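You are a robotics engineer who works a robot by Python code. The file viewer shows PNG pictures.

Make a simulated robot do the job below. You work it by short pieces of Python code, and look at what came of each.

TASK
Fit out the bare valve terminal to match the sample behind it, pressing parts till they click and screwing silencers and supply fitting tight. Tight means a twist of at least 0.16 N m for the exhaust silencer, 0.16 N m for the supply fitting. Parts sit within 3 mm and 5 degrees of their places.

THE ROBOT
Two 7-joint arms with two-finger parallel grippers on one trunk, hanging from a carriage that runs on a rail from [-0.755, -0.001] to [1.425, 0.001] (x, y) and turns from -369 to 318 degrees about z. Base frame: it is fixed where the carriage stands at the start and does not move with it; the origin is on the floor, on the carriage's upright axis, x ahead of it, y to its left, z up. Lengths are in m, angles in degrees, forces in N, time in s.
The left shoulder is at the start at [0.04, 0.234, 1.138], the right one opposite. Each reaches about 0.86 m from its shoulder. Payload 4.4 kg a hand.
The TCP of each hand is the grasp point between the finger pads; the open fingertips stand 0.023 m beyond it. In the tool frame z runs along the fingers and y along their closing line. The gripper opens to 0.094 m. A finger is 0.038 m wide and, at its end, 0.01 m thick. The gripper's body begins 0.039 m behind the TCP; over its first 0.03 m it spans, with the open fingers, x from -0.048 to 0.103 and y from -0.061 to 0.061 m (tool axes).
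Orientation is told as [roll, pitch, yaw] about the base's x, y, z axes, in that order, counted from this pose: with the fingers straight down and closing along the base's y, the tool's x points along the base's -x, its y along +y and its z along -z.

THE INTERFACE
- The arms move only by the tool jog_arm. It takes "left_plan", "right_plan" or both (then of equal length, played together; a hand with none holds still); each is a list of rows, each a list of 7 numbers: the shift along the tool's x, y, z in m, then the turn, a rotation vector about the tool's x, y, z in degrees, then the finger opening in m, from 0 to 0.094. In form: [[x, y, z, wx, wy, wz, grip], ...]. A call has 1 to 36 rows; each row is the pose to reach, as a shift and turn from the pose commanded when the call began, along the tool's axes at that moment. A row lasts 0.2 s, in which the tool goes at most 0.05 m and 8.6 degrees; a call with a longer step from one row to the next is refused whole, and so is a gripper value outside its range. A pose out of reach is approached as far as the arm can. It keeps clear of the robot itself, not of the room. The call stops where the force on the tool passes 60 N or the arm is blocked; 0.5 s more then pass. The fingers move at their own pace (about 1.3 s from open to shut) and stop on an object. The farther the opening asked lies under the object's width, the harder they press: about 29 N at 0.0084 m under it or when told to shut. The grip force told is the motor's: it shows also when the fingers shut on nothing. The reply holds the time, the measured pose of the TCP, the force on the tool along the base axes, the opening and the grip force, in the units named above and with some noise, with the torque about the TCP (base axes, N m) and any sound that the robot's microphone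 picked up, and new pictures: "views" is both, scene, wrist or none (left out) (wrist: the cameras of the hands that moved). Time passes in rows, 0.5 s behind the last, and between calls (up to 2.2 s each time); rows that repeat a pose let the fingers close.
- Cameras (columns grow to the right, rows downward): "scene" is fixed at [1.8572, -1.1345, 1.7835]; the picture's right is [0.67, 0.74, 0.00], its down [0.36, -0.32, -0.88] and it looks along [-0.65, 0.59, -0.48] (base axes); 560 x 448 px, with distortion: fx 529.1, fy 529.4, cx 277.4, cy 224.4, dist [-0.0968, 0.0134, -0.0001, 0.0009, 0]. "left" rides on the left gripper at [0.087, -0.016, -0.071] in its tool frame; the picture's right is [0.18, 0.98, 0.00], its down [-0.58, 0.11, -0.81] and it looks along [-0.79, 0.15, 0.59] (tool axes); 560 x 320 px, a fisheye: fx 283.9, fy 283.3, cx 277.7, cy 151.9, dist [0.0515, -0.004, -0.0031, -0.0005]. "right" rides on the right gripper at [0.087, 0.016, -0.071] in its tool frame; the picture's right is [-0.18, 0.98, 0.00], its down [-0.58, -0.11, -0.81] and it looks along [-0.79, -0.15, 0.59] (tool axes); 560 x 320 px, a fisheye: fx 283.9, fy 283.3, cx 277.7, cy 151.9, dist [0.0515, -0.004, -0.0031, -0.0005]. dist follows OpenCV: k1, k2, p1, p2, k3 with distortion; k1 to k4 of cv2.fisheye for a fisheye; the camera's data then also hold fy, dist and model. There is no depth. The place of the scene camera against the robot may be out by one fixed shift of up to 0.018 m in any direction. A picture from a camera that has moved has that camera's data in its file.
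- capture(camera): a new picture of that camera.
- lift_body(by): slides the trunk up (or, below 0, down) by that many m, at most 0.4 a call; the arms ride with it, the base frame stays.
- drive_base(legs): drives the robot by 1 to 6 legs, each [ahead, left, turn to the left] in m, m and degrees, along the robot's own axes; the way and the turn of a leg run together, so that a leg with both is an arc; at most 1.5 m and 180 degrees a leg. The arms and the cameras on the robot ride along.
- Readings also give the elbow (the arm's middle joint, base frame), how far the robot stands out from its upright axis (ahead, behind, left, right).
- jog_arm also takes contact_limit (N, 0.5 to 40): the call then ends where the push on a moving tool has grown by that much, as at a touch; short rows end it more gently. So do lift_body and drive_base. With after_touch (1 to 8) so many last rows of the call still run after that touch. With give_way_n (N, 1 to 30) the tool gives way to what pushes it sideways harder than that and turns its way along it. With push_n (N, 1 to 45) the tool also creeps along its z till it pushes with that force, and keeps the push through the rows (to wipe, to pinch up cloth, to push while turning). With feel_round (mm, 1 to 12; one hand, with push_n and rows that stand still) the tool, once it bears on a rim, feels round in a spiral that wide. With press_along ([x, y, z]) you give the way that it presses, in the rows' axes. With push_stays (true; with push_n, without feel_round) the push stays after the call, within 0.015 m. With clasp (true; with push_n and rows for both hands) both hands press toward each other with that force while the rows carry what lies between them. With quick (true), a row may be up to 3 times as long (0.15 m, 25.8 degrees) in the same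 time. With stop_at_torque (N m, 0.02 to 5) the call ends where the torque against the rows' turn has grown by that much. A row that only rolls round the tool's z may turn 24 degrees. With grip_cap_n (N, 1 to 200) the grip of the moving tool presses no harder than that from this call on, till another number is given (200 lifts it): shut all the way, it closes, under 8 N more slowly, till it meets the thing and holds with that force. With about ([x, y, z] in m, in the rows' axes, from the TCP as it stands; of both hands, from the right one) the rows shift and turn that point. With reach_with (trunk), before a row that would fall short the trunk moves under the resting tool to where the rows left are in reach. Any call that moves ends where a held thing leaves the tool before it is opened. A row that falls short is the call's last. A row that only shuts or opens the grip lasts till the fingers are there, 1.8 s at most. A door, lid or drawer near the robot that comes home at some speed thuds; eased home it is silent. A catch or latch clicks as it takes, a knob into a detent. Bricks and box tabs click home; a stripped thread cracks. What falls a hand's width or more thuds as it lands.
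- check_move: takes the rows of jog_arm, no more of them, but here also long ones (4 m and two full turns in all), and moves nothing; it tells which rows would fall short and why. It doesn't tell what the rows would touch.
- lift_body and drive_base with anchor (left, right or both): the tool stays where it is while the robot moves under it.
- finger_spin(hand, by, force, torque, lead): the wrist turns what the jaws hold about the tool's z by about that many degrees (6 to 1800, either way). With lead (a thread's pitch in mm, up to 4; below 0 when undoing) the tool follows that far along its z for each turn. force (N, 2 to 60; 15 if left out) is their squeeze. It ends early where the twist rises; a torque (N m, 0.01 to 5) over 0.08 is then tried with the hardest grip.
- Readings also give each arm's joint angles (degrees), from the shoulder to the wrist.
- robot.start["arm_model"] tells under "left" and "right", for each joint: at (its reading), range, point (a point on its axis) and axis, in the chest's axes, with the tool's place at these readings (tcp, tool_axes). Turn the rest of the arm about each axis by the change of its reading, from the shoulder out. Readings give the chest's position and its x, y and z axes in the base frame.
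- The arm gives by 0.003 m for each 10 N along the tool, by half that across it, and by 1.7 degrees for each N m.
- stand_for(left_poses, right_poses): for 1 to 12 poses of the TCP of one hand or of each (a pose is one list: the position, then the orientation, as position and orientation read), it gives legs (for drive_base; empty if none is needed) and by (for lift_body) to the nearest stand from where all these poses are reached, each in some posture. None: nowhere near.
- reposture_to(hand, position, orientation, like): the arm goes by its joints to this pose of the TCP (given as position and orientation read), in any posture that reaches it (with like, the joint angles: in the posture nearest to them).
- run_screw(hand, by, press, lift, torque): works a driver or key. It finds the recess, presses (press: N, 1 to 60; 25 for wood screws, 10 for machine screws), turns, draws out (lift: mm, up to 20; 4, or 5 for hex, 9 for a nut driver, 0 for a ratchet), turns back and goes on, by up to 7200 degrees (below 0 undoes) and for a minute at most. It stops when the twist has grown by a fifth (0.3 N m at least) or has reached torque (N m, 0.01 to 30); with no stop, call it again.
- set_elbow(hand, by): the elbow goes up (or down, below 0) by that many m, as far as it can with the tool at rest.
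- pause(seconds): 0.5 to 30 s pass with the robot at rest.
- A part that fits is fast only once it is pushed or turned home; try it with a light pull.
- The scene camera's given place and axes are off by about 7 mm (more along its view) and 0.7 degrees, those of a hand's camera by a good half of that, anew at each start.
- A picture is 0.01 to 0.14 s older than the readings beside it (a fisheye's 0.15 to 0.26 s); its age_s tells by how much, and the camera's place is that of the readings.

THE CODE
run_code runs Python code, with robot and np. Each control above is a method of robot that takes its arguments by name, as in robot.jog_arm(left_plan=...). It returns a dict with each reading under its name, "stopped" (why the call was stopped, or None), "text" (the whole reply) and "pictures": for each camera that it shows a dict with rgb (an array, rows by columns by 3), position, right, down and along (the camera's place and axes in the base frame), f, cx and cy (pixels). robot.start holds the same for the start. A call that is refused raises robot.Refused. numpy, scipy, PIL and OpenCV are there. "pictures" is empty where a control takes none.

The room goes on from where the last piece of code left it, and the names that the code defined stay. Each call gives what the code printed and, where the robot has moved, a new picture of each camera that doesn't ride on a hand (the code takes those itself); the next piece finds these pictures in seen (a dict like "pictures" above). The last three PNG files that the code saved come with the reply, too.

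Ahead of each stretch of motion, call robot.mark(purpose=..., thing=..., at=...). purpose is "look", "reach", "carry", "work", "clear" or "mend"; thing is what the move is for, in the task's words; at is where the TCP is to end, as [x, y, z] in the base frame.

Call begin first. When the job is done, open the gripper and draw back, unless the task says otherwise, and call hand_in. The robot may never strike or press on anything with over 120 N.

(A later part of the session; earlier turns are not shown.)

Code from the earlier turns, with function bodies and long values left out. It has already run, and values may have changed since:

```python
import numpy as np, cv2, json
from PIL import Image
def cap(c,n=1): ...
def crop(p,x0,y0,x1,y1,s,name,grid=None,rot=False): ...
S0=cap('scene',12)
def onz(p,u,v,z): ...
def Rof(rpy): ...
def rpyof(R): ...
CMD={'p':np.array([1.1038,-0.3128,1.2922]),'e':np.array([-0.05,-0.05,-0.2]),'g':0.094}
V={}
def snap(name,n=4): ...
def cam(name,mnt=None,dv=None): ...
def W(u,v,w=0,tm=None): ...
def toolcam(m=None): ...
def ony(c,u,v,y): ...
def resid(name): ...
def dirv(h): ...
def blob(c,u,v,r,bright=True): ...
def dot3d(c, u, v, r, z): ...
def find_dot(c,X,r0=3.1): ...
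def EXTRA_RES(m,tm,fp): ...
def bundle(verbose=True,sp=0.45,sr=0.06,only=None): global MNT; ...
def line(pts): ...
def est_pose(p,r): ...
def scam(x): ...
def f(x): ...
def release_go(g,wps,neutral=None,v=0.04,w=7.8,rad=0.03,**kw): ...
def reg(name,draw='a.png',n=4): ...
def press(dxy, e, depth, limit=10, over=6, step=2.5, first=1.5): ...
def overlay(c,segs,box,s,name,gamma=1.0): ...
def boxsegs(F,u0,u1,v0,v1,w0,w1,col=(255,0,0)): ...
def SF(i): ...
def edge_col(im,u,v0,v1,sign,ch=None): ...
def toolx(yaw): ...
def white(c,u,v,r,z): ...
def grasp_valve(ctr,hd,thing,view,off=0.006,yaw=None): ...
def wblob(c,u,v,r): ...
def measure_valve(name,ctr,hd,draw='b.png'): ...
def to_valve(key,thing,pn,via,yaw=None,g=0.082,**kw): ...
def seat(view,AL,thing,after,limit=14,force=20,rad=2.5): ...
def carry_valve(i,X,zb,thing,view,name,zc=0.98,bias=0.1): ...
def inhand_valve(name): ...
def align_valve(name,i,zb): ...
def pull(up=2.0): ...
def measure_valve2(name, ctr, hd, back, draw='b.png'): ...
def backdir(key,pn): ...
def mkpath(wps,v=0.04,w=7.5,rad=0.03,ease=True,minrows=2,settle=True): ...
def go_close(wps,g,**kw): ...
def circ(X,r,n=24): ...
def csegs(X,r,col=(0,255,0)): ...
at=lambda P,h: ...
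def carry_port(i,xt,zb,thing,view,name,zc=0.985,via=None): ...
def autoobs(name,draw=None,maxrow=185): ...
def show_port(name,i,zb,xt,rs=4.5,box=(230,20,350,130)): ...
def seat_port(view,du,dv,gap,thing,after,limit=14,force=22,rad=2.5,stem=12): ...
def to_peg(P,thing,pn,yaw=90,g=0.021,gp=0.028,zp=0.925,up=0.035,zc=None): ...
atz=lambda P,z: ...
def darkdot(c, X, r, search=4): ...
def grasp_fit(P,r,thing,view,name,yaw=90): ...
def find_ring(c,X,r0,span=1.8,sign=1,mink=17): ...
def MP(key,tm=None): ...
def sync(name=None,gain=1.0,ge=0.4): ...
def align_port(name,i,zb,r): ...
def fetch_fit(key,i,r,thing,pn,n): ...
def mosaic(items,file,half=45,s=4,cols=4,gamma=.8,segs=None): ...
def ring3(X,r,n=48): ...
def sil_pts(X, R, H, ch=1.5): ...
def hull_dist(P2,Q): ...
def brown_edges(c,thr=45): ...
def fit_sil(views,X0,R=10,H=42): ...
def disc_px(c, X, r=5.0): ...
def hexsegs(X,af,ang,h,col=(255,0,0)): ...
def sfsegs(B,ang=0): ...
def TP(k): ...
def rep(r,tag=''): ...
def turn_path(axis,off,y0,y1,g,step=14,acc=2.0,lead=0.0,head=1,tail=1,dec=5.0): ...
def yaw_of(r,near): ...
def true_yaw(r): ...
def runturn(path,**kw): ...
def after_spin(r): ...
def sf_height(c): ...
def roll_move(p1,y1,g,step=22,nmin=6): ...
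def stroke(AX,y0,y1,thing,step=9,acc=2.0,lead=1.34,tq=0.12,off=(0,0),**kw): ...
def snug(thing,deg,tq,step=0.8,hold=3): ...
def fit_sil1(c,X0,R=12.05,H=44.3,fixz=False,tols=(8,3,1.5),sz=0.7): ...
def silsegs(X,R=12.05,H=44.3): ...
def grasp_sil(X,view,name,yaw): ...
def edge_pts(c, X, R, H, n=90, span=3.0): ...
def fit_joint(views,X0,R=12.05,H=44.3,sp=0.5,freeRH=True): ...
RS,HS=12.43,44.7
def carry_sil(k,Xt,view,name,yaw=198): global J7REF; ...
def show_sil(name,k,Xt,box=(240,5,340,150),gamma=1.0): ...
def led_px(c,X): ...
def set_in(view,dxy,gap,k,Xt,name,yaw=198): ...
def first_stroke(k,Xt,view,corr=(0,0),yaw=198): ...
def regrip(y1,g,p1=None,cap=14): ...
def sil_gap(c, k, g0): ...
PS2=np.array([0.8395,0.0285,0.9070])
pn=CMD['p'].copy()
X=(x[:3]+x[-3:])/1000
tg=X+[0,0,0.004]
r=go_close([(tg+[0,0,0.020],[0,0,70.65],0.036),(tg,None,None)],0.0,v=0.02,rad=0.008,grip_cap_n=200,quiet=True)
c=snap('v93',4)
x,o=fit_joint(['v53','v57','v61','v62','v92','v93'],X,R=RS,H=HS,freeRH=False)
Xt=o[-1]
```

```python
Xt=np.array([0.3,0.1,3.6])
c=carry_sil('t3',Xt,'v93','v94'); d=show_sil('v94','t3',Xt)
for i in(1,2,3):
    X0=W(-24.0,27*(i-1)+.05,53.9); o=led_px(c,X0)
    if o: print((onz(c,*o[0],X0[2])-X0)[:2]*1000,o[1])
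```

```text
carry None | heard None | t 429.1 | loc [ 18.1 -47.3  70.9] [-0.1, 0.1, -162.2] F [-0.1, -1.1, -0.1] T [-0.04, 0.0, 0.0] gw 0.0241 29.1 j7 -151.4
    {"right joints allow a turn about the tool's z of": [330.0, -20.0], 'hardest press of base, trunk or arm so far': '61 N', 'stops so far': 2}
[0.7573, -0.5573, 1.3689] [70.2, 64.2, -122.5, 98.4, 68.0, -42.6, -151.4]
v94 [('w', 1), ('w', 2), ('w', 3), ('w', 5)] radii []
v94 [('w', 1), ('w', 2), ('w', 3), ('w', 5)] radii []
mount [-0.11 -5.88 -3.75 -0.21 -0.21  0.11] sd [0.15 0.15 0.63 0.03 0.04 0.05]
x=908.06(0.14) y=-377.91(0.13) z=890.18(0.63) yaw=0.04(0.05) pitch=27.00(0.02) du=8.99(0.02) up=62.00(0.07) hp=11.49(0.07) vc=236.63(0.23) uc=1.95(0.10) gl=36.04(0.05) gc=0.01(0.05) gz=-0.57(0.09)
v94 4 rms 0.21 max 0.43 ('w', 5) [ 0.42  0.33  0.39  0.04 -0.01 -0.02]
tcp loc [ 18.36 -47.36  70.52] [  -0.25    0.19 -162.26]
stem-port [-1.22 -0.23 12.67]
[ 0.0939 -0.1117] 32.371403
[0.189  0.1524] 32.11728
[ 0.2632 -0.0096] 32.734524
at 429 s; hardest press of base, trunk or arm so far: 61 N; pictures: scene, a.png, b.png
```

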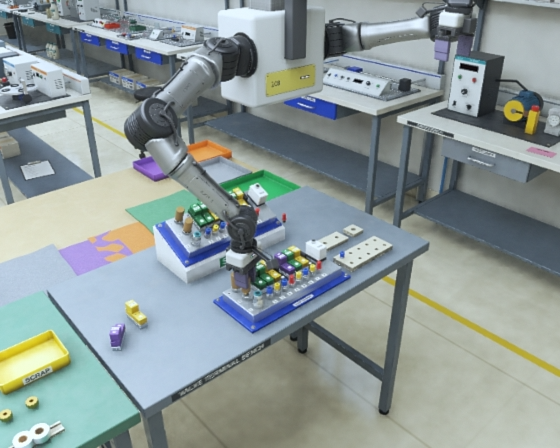

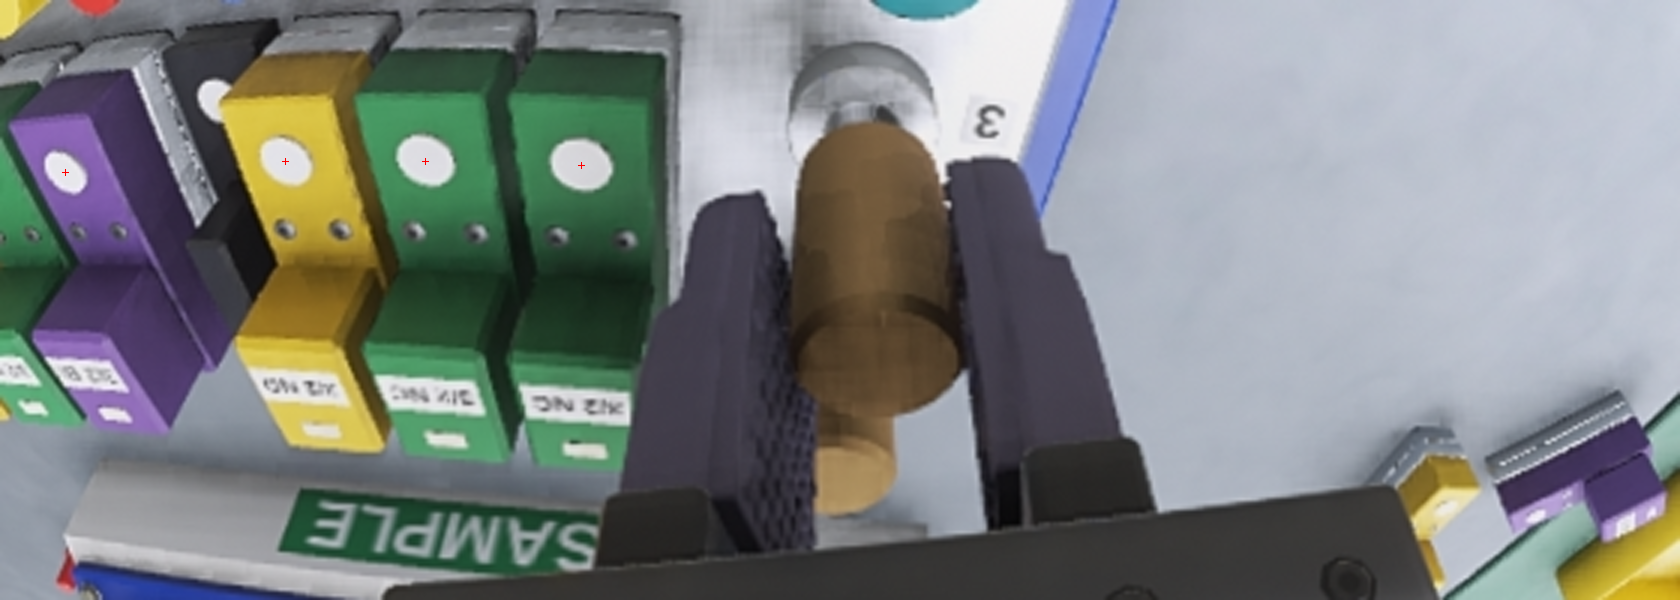

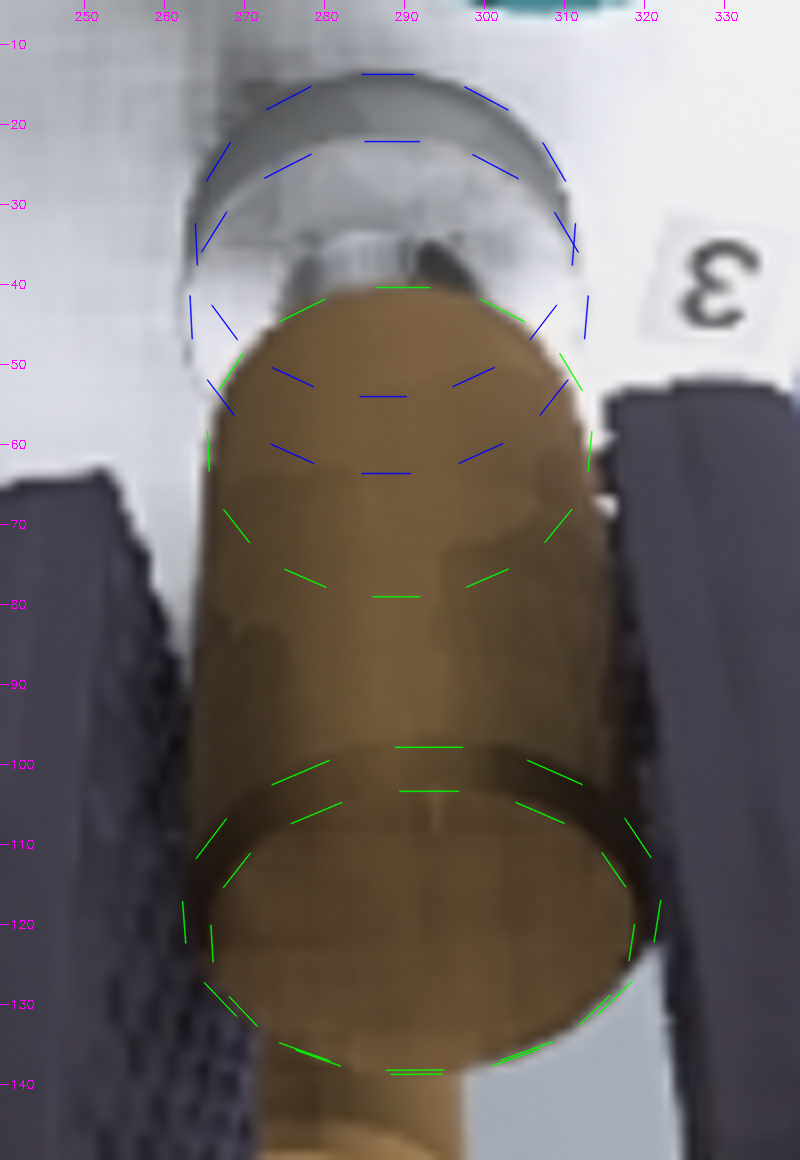

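```python
r,d=set_in('v94',(1.3,0.5),12.67,'t3',Xt,'v95')
```

```text
press: stopped in row 5 (right hand): | heard None | loc [ 20.  -46.9  63.2] [-0.3, 0.1, -162.3] F [1.0, 0.0, 0.1] T [-0.02, 0.0, 0.02] gw 0.0241
v95 [('w', 1), ('w', 2), ('w', 3), ('w', 5)] radii []
v95 [('w', 1), ('w', 2), ('w', 3), ('w', 5)] radii []
mount [-0.12 -5.87 -3.75 -0.2  -0.21  0.11] sd [0.15 0.15 0.63 0.03 0.04 0.05]
x=908.06(0.13) y=-377.90(0.13) z=890.17(0.63) yaw=0.04(0.05) pitch=27.00(0.02) du=8.99(0.02) up=62.00(0.07) hp=11.49(0.07) vc=236.63(0.23) uc=1.95(0.10) gl=36.03(0.05) gc=0.01(0.05) gz=-0.57(0.09)
v95 4 rms 0.09 max 0.19 ('w', 1) [ 0.01 -0.06  0.17  0.01 -0.   -0.01]
tcp loc [ 19.67 -46.68  63.57] [  -0.21    0.12 -162.29]
stem-port [0.03 0.39 5.72]
at 431 s; hardest press of base, trunk or arm so far: 61 N; pictures: scene, a.png, b.png
```

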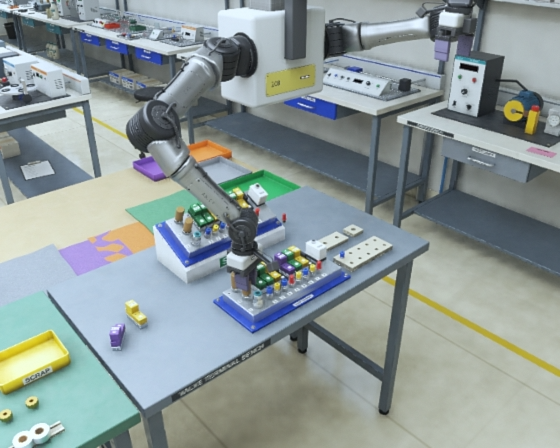

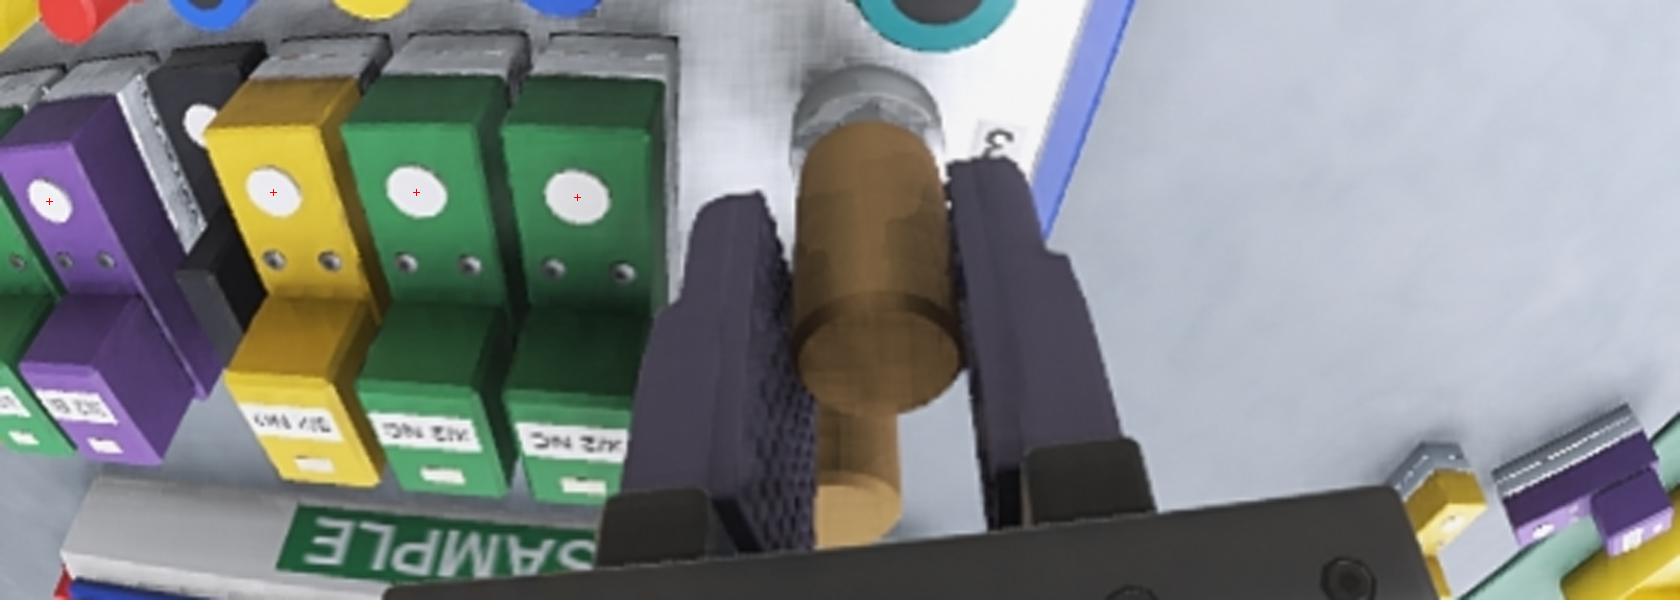

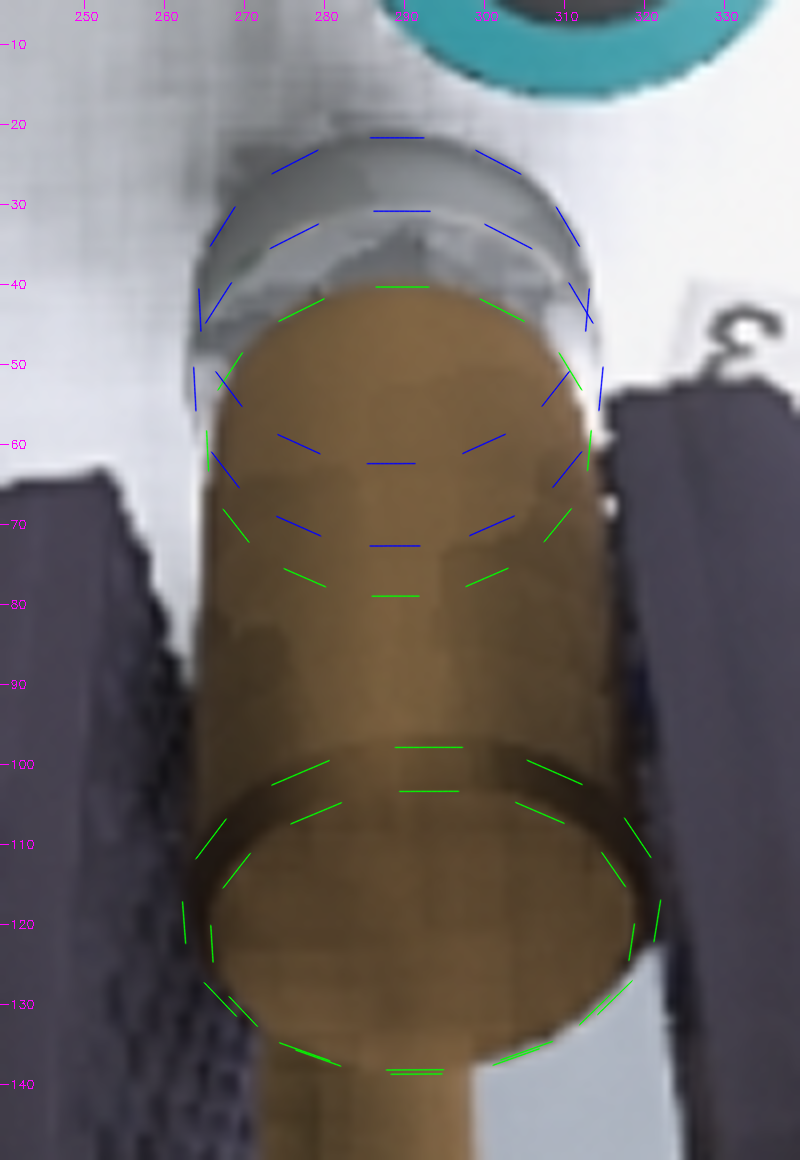

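```python
r=first_stroke('t3',Xt,'v95',(0,0))
c=reg('v96'); d=show_sil('v96','t3',Xt)
```

```text
first shift [ 0.02 -0.02  0.  ] 31
turn None | heard None | t 437.4 | loc [ 19.1 -46.2  62.8] [0.0, -0.1, -102.1] F [-0.5, 0.7, 3.1] T [0.0, -0.02, -0.02] gw 0.0241 29.4 j7 139.0
    {'left_mean force': [-0.01, 0.25, -0.11], 'right_mean force': [-0.86, 1.19, 4.24], "right joints allow a turn about the tool's z of": [30.0, -320.0], 'hardest press of base, trunk or arm so far': '61 N', 'stops so far': 2}
[0.6984, -0.5635, 1.3008] [34.2, 65.4, -75.0, 97.0, 60.8, -57.7, 139.0]
v96 [] radii []
v96 [] radii []
mount [-0.12 -5.87 -3.75 -0.2  -0.21  0.11] sd [0.15 0.15 0.63 0.03 0.04 0.05]
x=908.06(0.13) y=-377.90(0.13) z=890.17(0.63) yaw=0.04(0.05) pitch=27.00(0.02) du=8.99(0.02) up=62.00(0.07) hp=11.49(0.07) vc=236.63(0.23) uc=1.95(0.10) gl=36.03(0.05) gc=0.01(0.05) gz=-0.57(0.09)
tcp loc [ 19.69 -46.22  62.05] [   0.01   -0.05 -102.06]
stem-port [-0.15  0.86  4.2 ]
at 437 s; hardest press of base, trunk or arm so far: 61 N; pictures: scene, a.png, b.png
```

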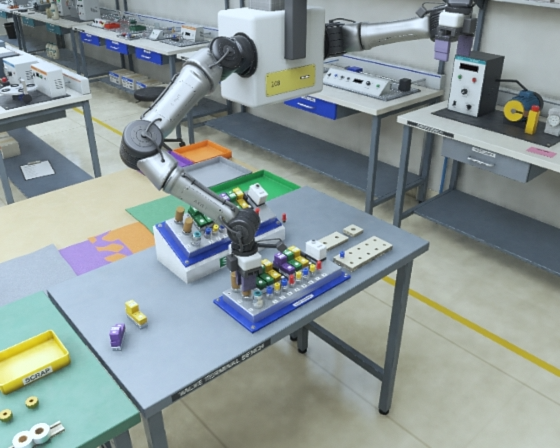

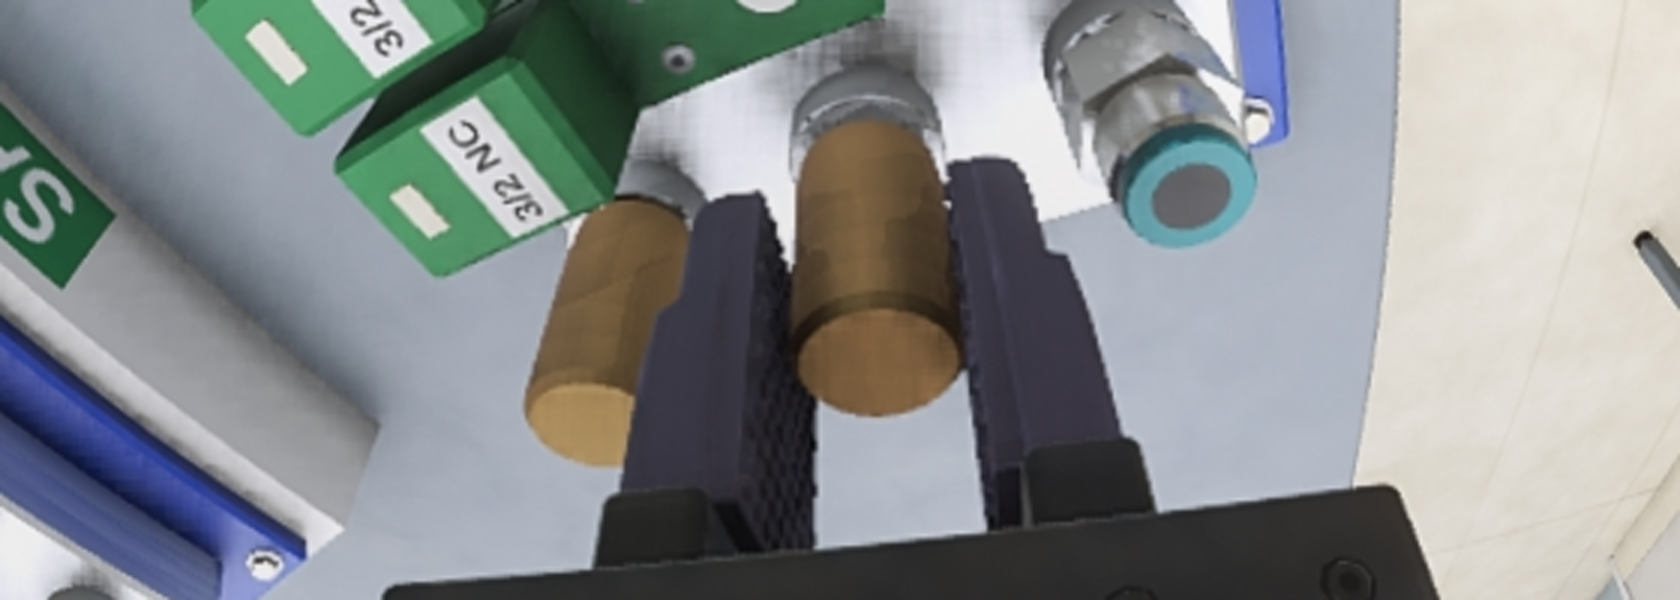

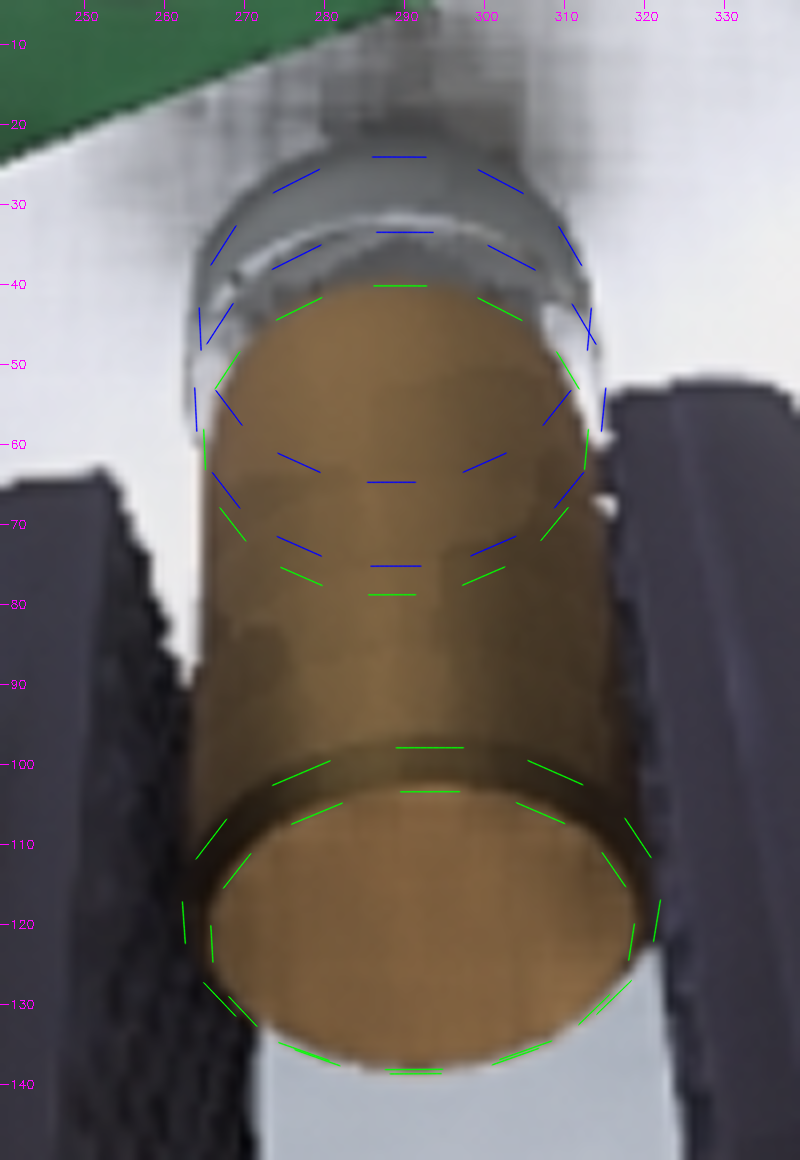

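```python
CMD['p']=atz(TP('t3')+[0,0.00015,0]-Rof([0,0,-102])@np.array([Xt[0],Xt[1],0])/1000,cam('v96')['t'][2])
AX=W(19.95,-46.55,66.3)
robot.mark(purpose='work',thing='exhaust silencer',at=AX.tolist())
for n in(97,98,99):
    r=regrip(204,0.030,AX); assert r['stopped'] is None and 0.0235<r['right_grip_width']<0.0247
    snap(f'v{n}',4)
    r=stroke(AX,204,-86,'exhaust silencer',step=14)
    if r['stopped'] or r['right_elbow'][2]<1.25: break
a=np.hstack([cv2.resize(cam(v)['rgb'][10:145,250:330],None,fx=6,fy=6,interpolation=cv2.INTER_CUBIC) for v in('v97','v98','v99') if v in V]); Image.fromarray(a).save('a.png')
```

```text
regrip None | heard None | t 442.9 | loc [ 20.4 -46.2  64.3] [0.1, -0.2, -155.9] F [0.4, 0.2, -0.1] T [0.0, -0.07, -0.01] gw 0.0241 14.2 j7 -160.6
    {"right joints allow a turn about the tool's z of": [340.0, -10.0], 'hardest press of base, trunk or arm so far': '61 N', 'stops so far': 2}
    elbow [0.7382, -0.5634, 1.3473]
stroke None | heard None | t 448.6 | loc [ 20.  -45.6  62.7] [0.0, 0.0, -85.9] F [0.7, -0.2, -0.1] T [-0.08, 0.02, 0.05] gw 0.0237 14.0 j7 123.2
    {'left_mean force': [0.13, 0.53, -0.08], 'right_mean force': [0.32, 0.41, 0.24], "right joints allow a turn about the tool's z of": [50.0, -300.0], 'hardest press of base, trunk or arm so far': '61 N', 'stops so far': 2}
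    yaw -85.9 elbow [0.702, -0.5633, 1.3044] [35.6, 65.7, -76.7, 97.3, 61.2, -57.5, 123.2]
regrip None | heard None | t 453.8 | loc [ 19.  -46.7  64.7] [0.0, 0.0, -156.1] F [-0.2, 0.1, -0.7] T [-0.01, -0.02, 0.02] gw 0.0242 12.0 j7 -160.1
    {"right joints allow a turn about the tool's z of": [340.0, -10.0], 'hardest press of base, trunk or arm so far': '61 N', 'stops so far': 2}
    elbow [0.742, -0.5613, 1.3497]
stroke None | heard None | t 459.5 | loc [ 19.9 -46.8  63.4] [-0.1, 0.2, -85.9] F [0.4, -0.1, 0.2] T [0.0, 0.01, -0.03] gw 0.0242 12.1 j7 122.9
    {'left_mean force': [-0.49, 0.0, 0.18], 'right_mean force': [-0.56, 0.16, 0.64], "right joints allow a turn about the tool's z of": [50.0, -300.0], 'hardest press of base, trunk or arm so far': '61 N', 'stops so far': 2}
    yaw -85.9 elbow [0.6994, -0.5658, 1.3038] [35.4, 65.7, -76.4, 97.0, 61.5, -57.2, 122.9]
regrip None | heard None | t 464.9 | loc [ 20.  -46.3  65.6] [0.0, 0.1, -155.9] F [0.2, 0.6, -0.4] T [-0.02, 0.0, -0.01] gw 0.0242 14.1 j7 -160.6
    {"right joints allow a turn about the tool's z of": [340.0, -10.0], 'hardest press of base, trunk or arm so far': '61 N', 'stops so far': 2}
    elbow [0.7412, -0.5629, 1.3452]
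stroke None | heard None | t 470.6 | loc [ 20.7 -45.8  64.1] [-0.1, 0.0, -85.9] F [1.0, -0.2, -0.1] T [-0.01, 0.02, 0.0] gw 0.0236 13.4 j7 123.0
    {'left_mean force': [-0.5, 0.04, -0.16], 'right_mean force': [-0.05, -0.12, 0.19], "right joints allow a turn about the tool's z of": [50.0, -300.0], 'hardest press of base, trunk or arm so far': '61 N', 'stops so far': 2}
    yaw -85.9 elbow [0.6987, -0.561, 1.3051] [35.3, 65.8, -76.2, 97.3, 61.3, -57.6, 123.0]
at 471 s; hardest press of base, trunk or arm so far: 61 N; pictures: scene, a.png
```

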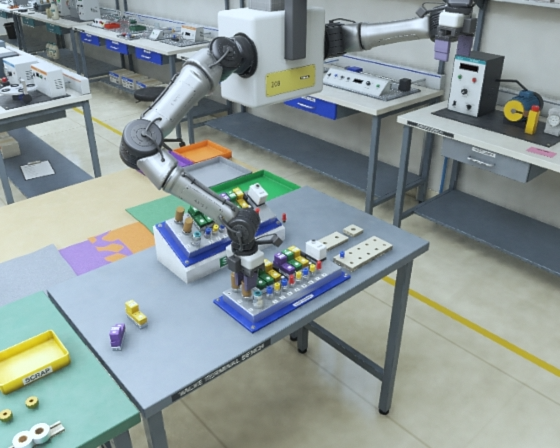

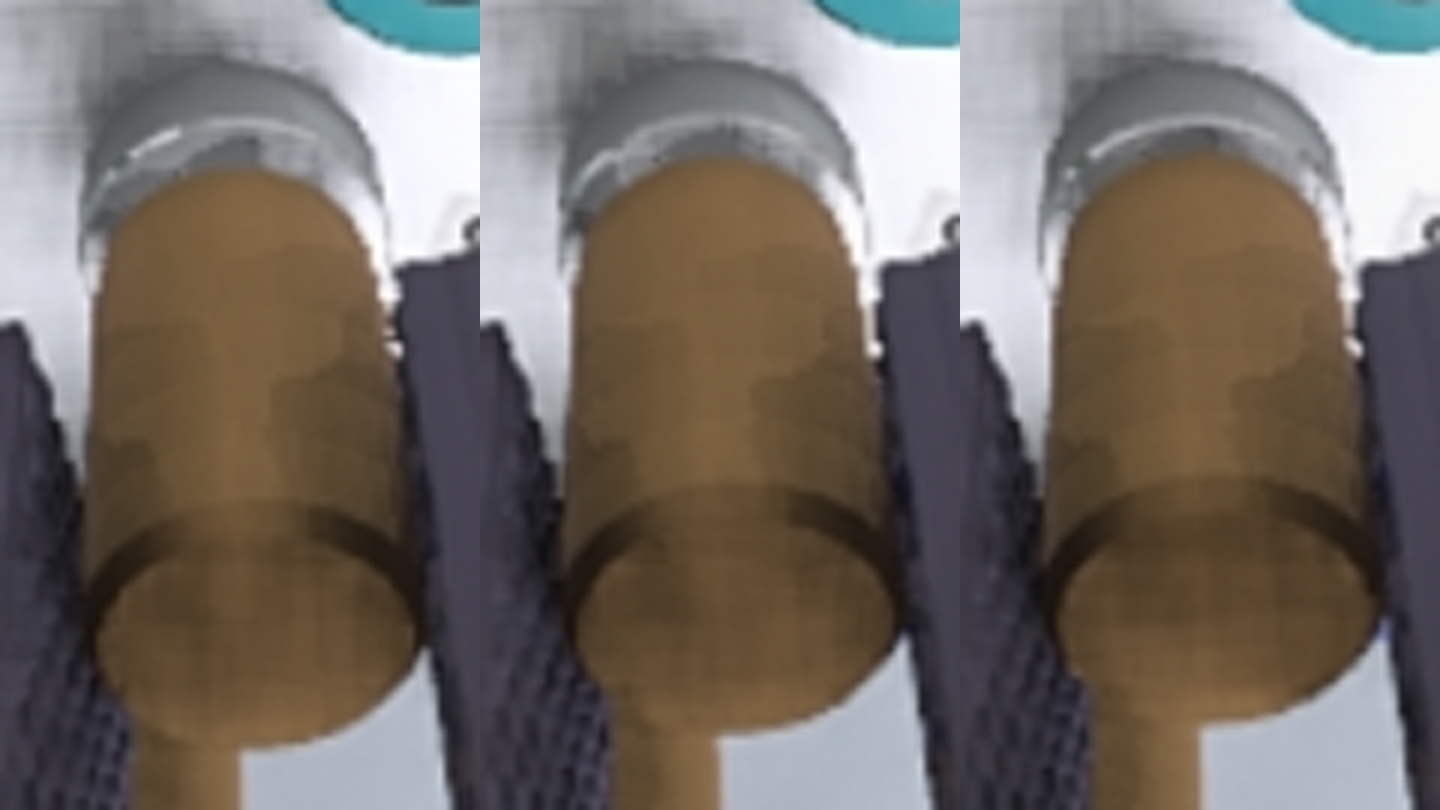

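```python
r=regrip(204,0.030,AX); assert r['stopped'] is None
r=stroke(AX,204,-86,'exhaust silencer',step=10)
if r['stopped'] and 'torque' in r['stopped']:
    r=snug('exhaust silencer',13,0.52,step=0.8,hold=3)
```

```text
regrip None | heard None | t 475.9 | loc [ 20.3 -45.7  64.6] [0.0, -0.1, -156.1] F [0.5, 0.6, 0.6] T [-0.01, 0.0, -0.01] gw 0.024 13.5 j7 -160.5
    {"right joints allow a turn about the tool's z of": [340.0, -10.0], 'hardest press of base, trunk or arm so far': '61 N', 'stops so far': 2}
    elbow [0.7413, -0.5621, 1.3458]
stroke stopped in row 30 (right hand): the torque grew by the amount asked; the commanded pose is now the measured one | heard None | t 482.3 | loc [ 20.8 -45.8  63.6] [0.0, 0.0, -50.7] F [0.4, 0.9, 0.8] T [0.0, 0.01, -0.17] gw 0.024 13.6 j7 88.5
    {"right joints allow a turn about the tool's z of": [90.0, -270.0], 'hardest press of base, trunk or arm so far': '61 N', 'stops so far': 2, 'stopped in row 30 (right hand)': 'the torque grew by the amount asked; the commanded pose is now the measured one'}
    yaw -50.7 elbow [0.7019, -0.562, 1.3068] [37.3, 65.9, -79.0, 97.2, 61.5, -56.6, 88.5]
snug None | heard None | t 487.1 | loc [ 20.8 -45.9  63.6] [0.0, -0.1, -63.0] F [-0.6, -0.1, 0.4] T [-0.02, -0.01, 0.36] gw 0.0235 28.0 j7 100.4
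    {'left_mean force': [0.47, -0.15, -0.1], 'right_mean force': [0.02, -0.17, 0.37], "right joints allow a turn about the tool's z of": [70.0, -280.0], 'hardest press of base, trunk or arm so far': '61 N', 'stops so far': 2}
    turned 12.3
at 487 s; hardest press of base, trunk or arm so far: 61 N; pictures: scene
```

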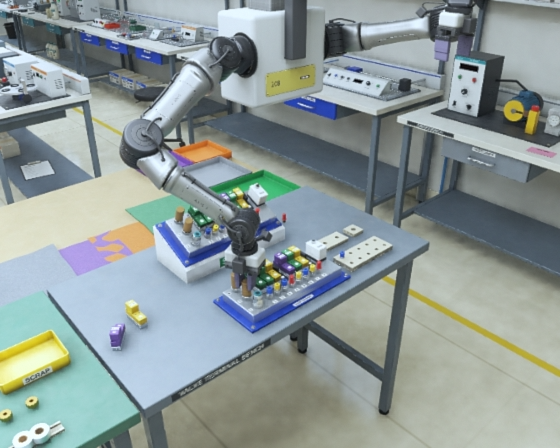

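```python
pn=CMD['p'].copy(); end=np.array([pn[0]+0.02,pn[1]-0.06,1.14])
robot.mark(purpose='clear',thing='exhaust silencer',at=end.tolist())
r=release_go(0.030,[(pn+[0,0,0.04],None,None),(end,None,0.094)],rad=0.015,v=0.035); print(r['right_elbow'],r.get('heard'))
s=cap('scene',10)
crop(s,205,205,405,345,8,'a.png'); crop(s,145,170,295,290,8,'b.png')
a=np.hstack([cv2.resize(x['rgb'][160:380,80:440],None,fx=2.5,fy=2.5,interpolation=cv2.INTER_CUBIC) for x in(S0,s)]); Image.fromarray(a).save('c.png')
```

```text
stopped: None t 490.6
position=[0.9481, -0.4841, 1.1411]; orientation=[0.1, 0.2, -63.5]; contact_force=[-0.2, -0.2, -0.4]; ft_torque=[0.0, 0.0, 0.0]; grip_width=0.093; grasp_force=0.2; joint angles=[46.5, 81.4, -66.1, 108.6, 77.9, -73.8, 90.9]; elbow=[0.6601, -0.6028, 1.3996]
EXTRA {"right joints allow a turn about the tool's z of": [80.0, -260.0], 'hardest press of base, trunk or arm so far': '61 N', 'stops so far': 2}
  meas-cmd mm [-0.8 -0.4  1.1]
[0.6601, -0.6028, 1.3996] None
at 491 s; hardest press of base, trunk or arm so far: 61 N; pictures: scene, a.png, b.png, c.png
```

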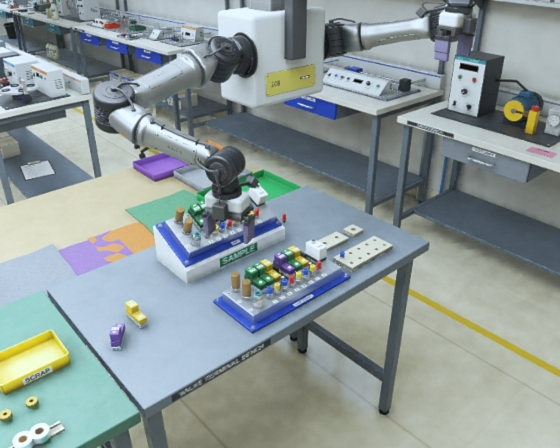

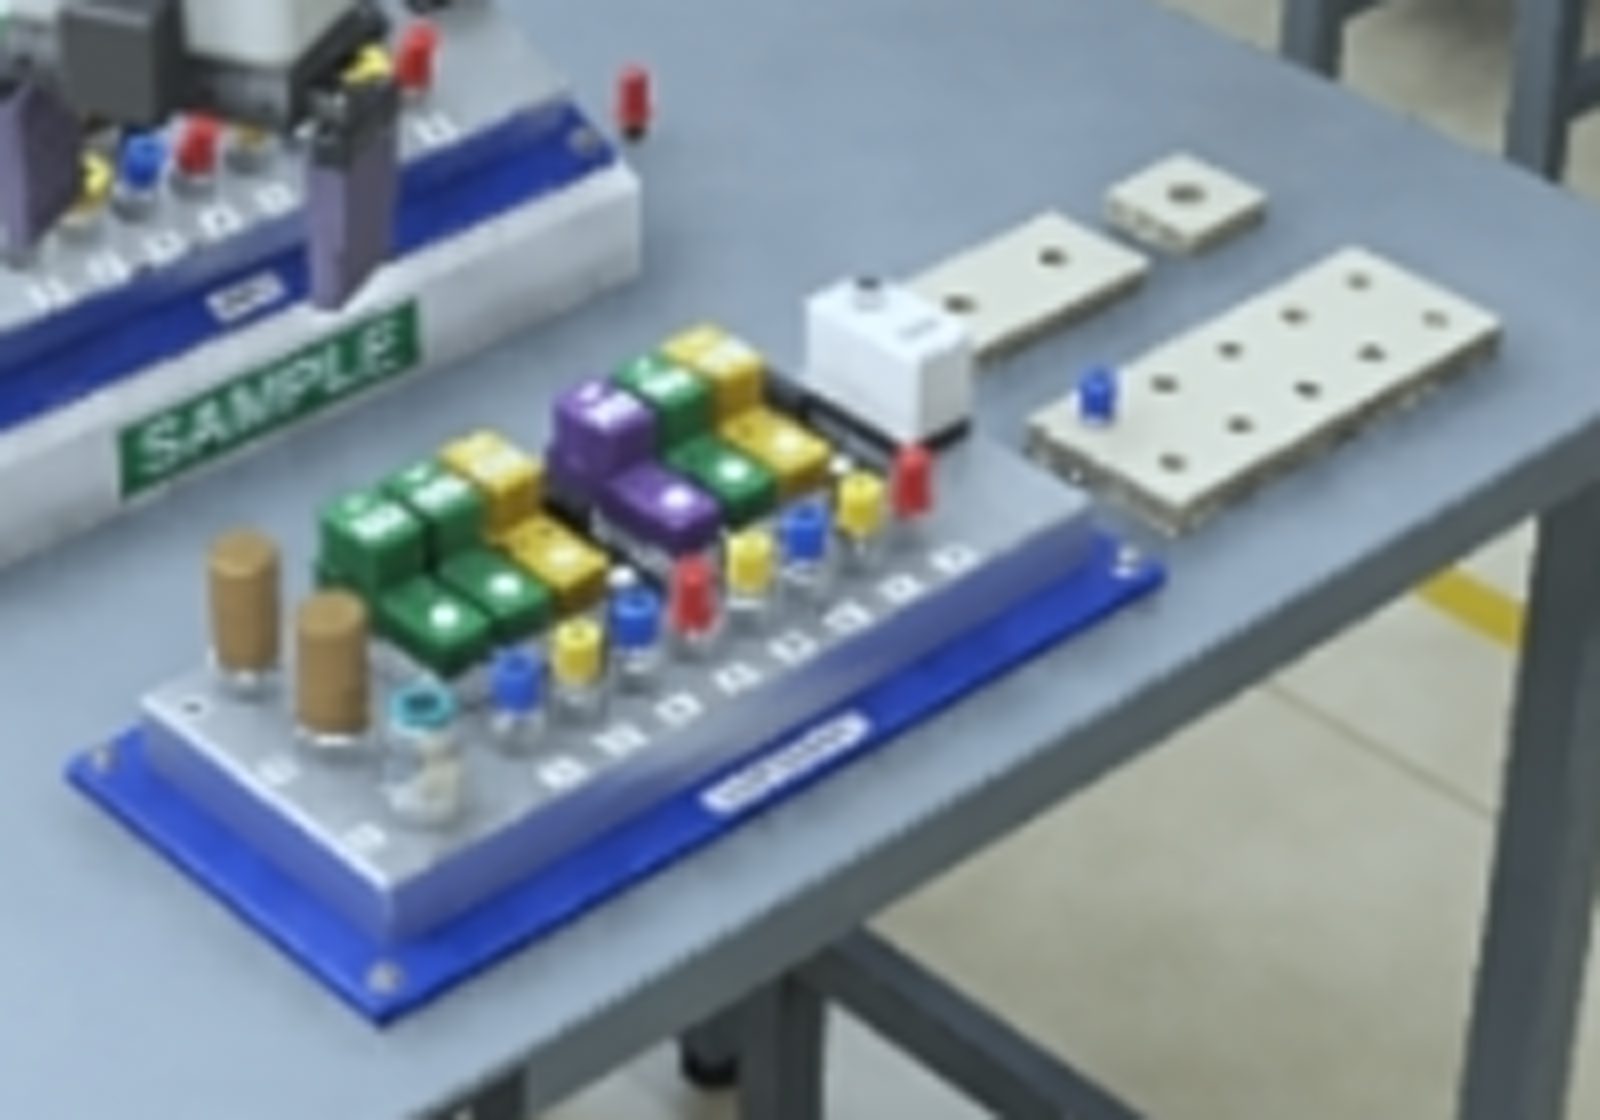

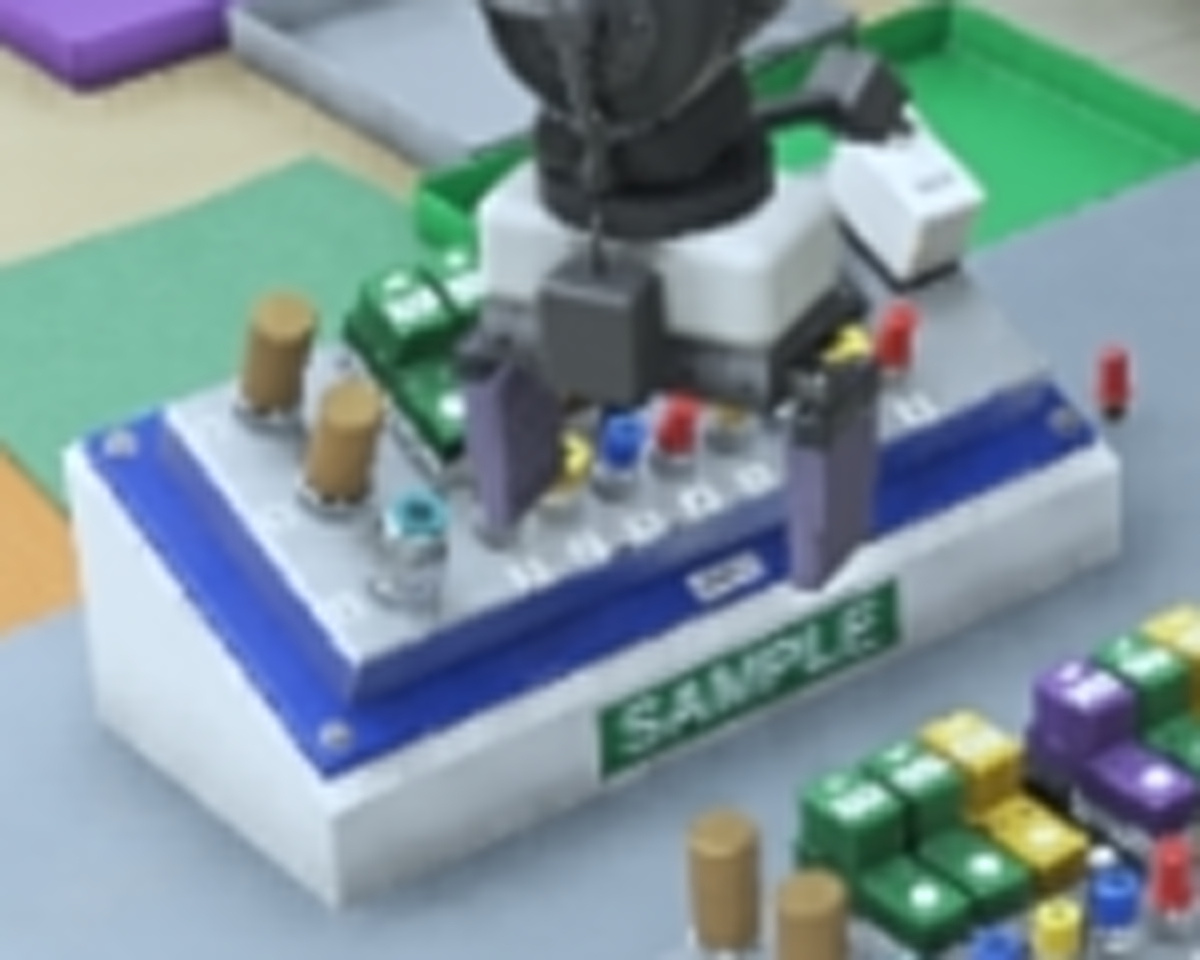

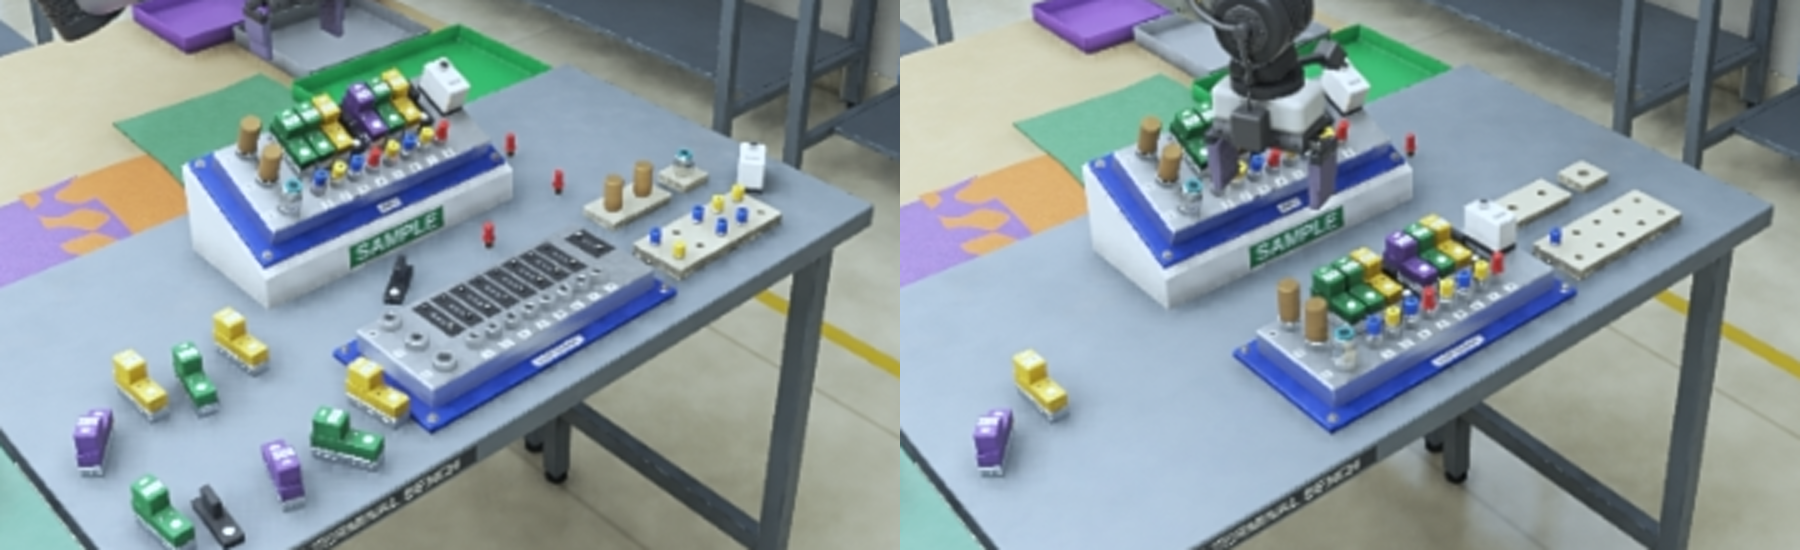

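Request:
hand_in()

```text
Handed in.
```

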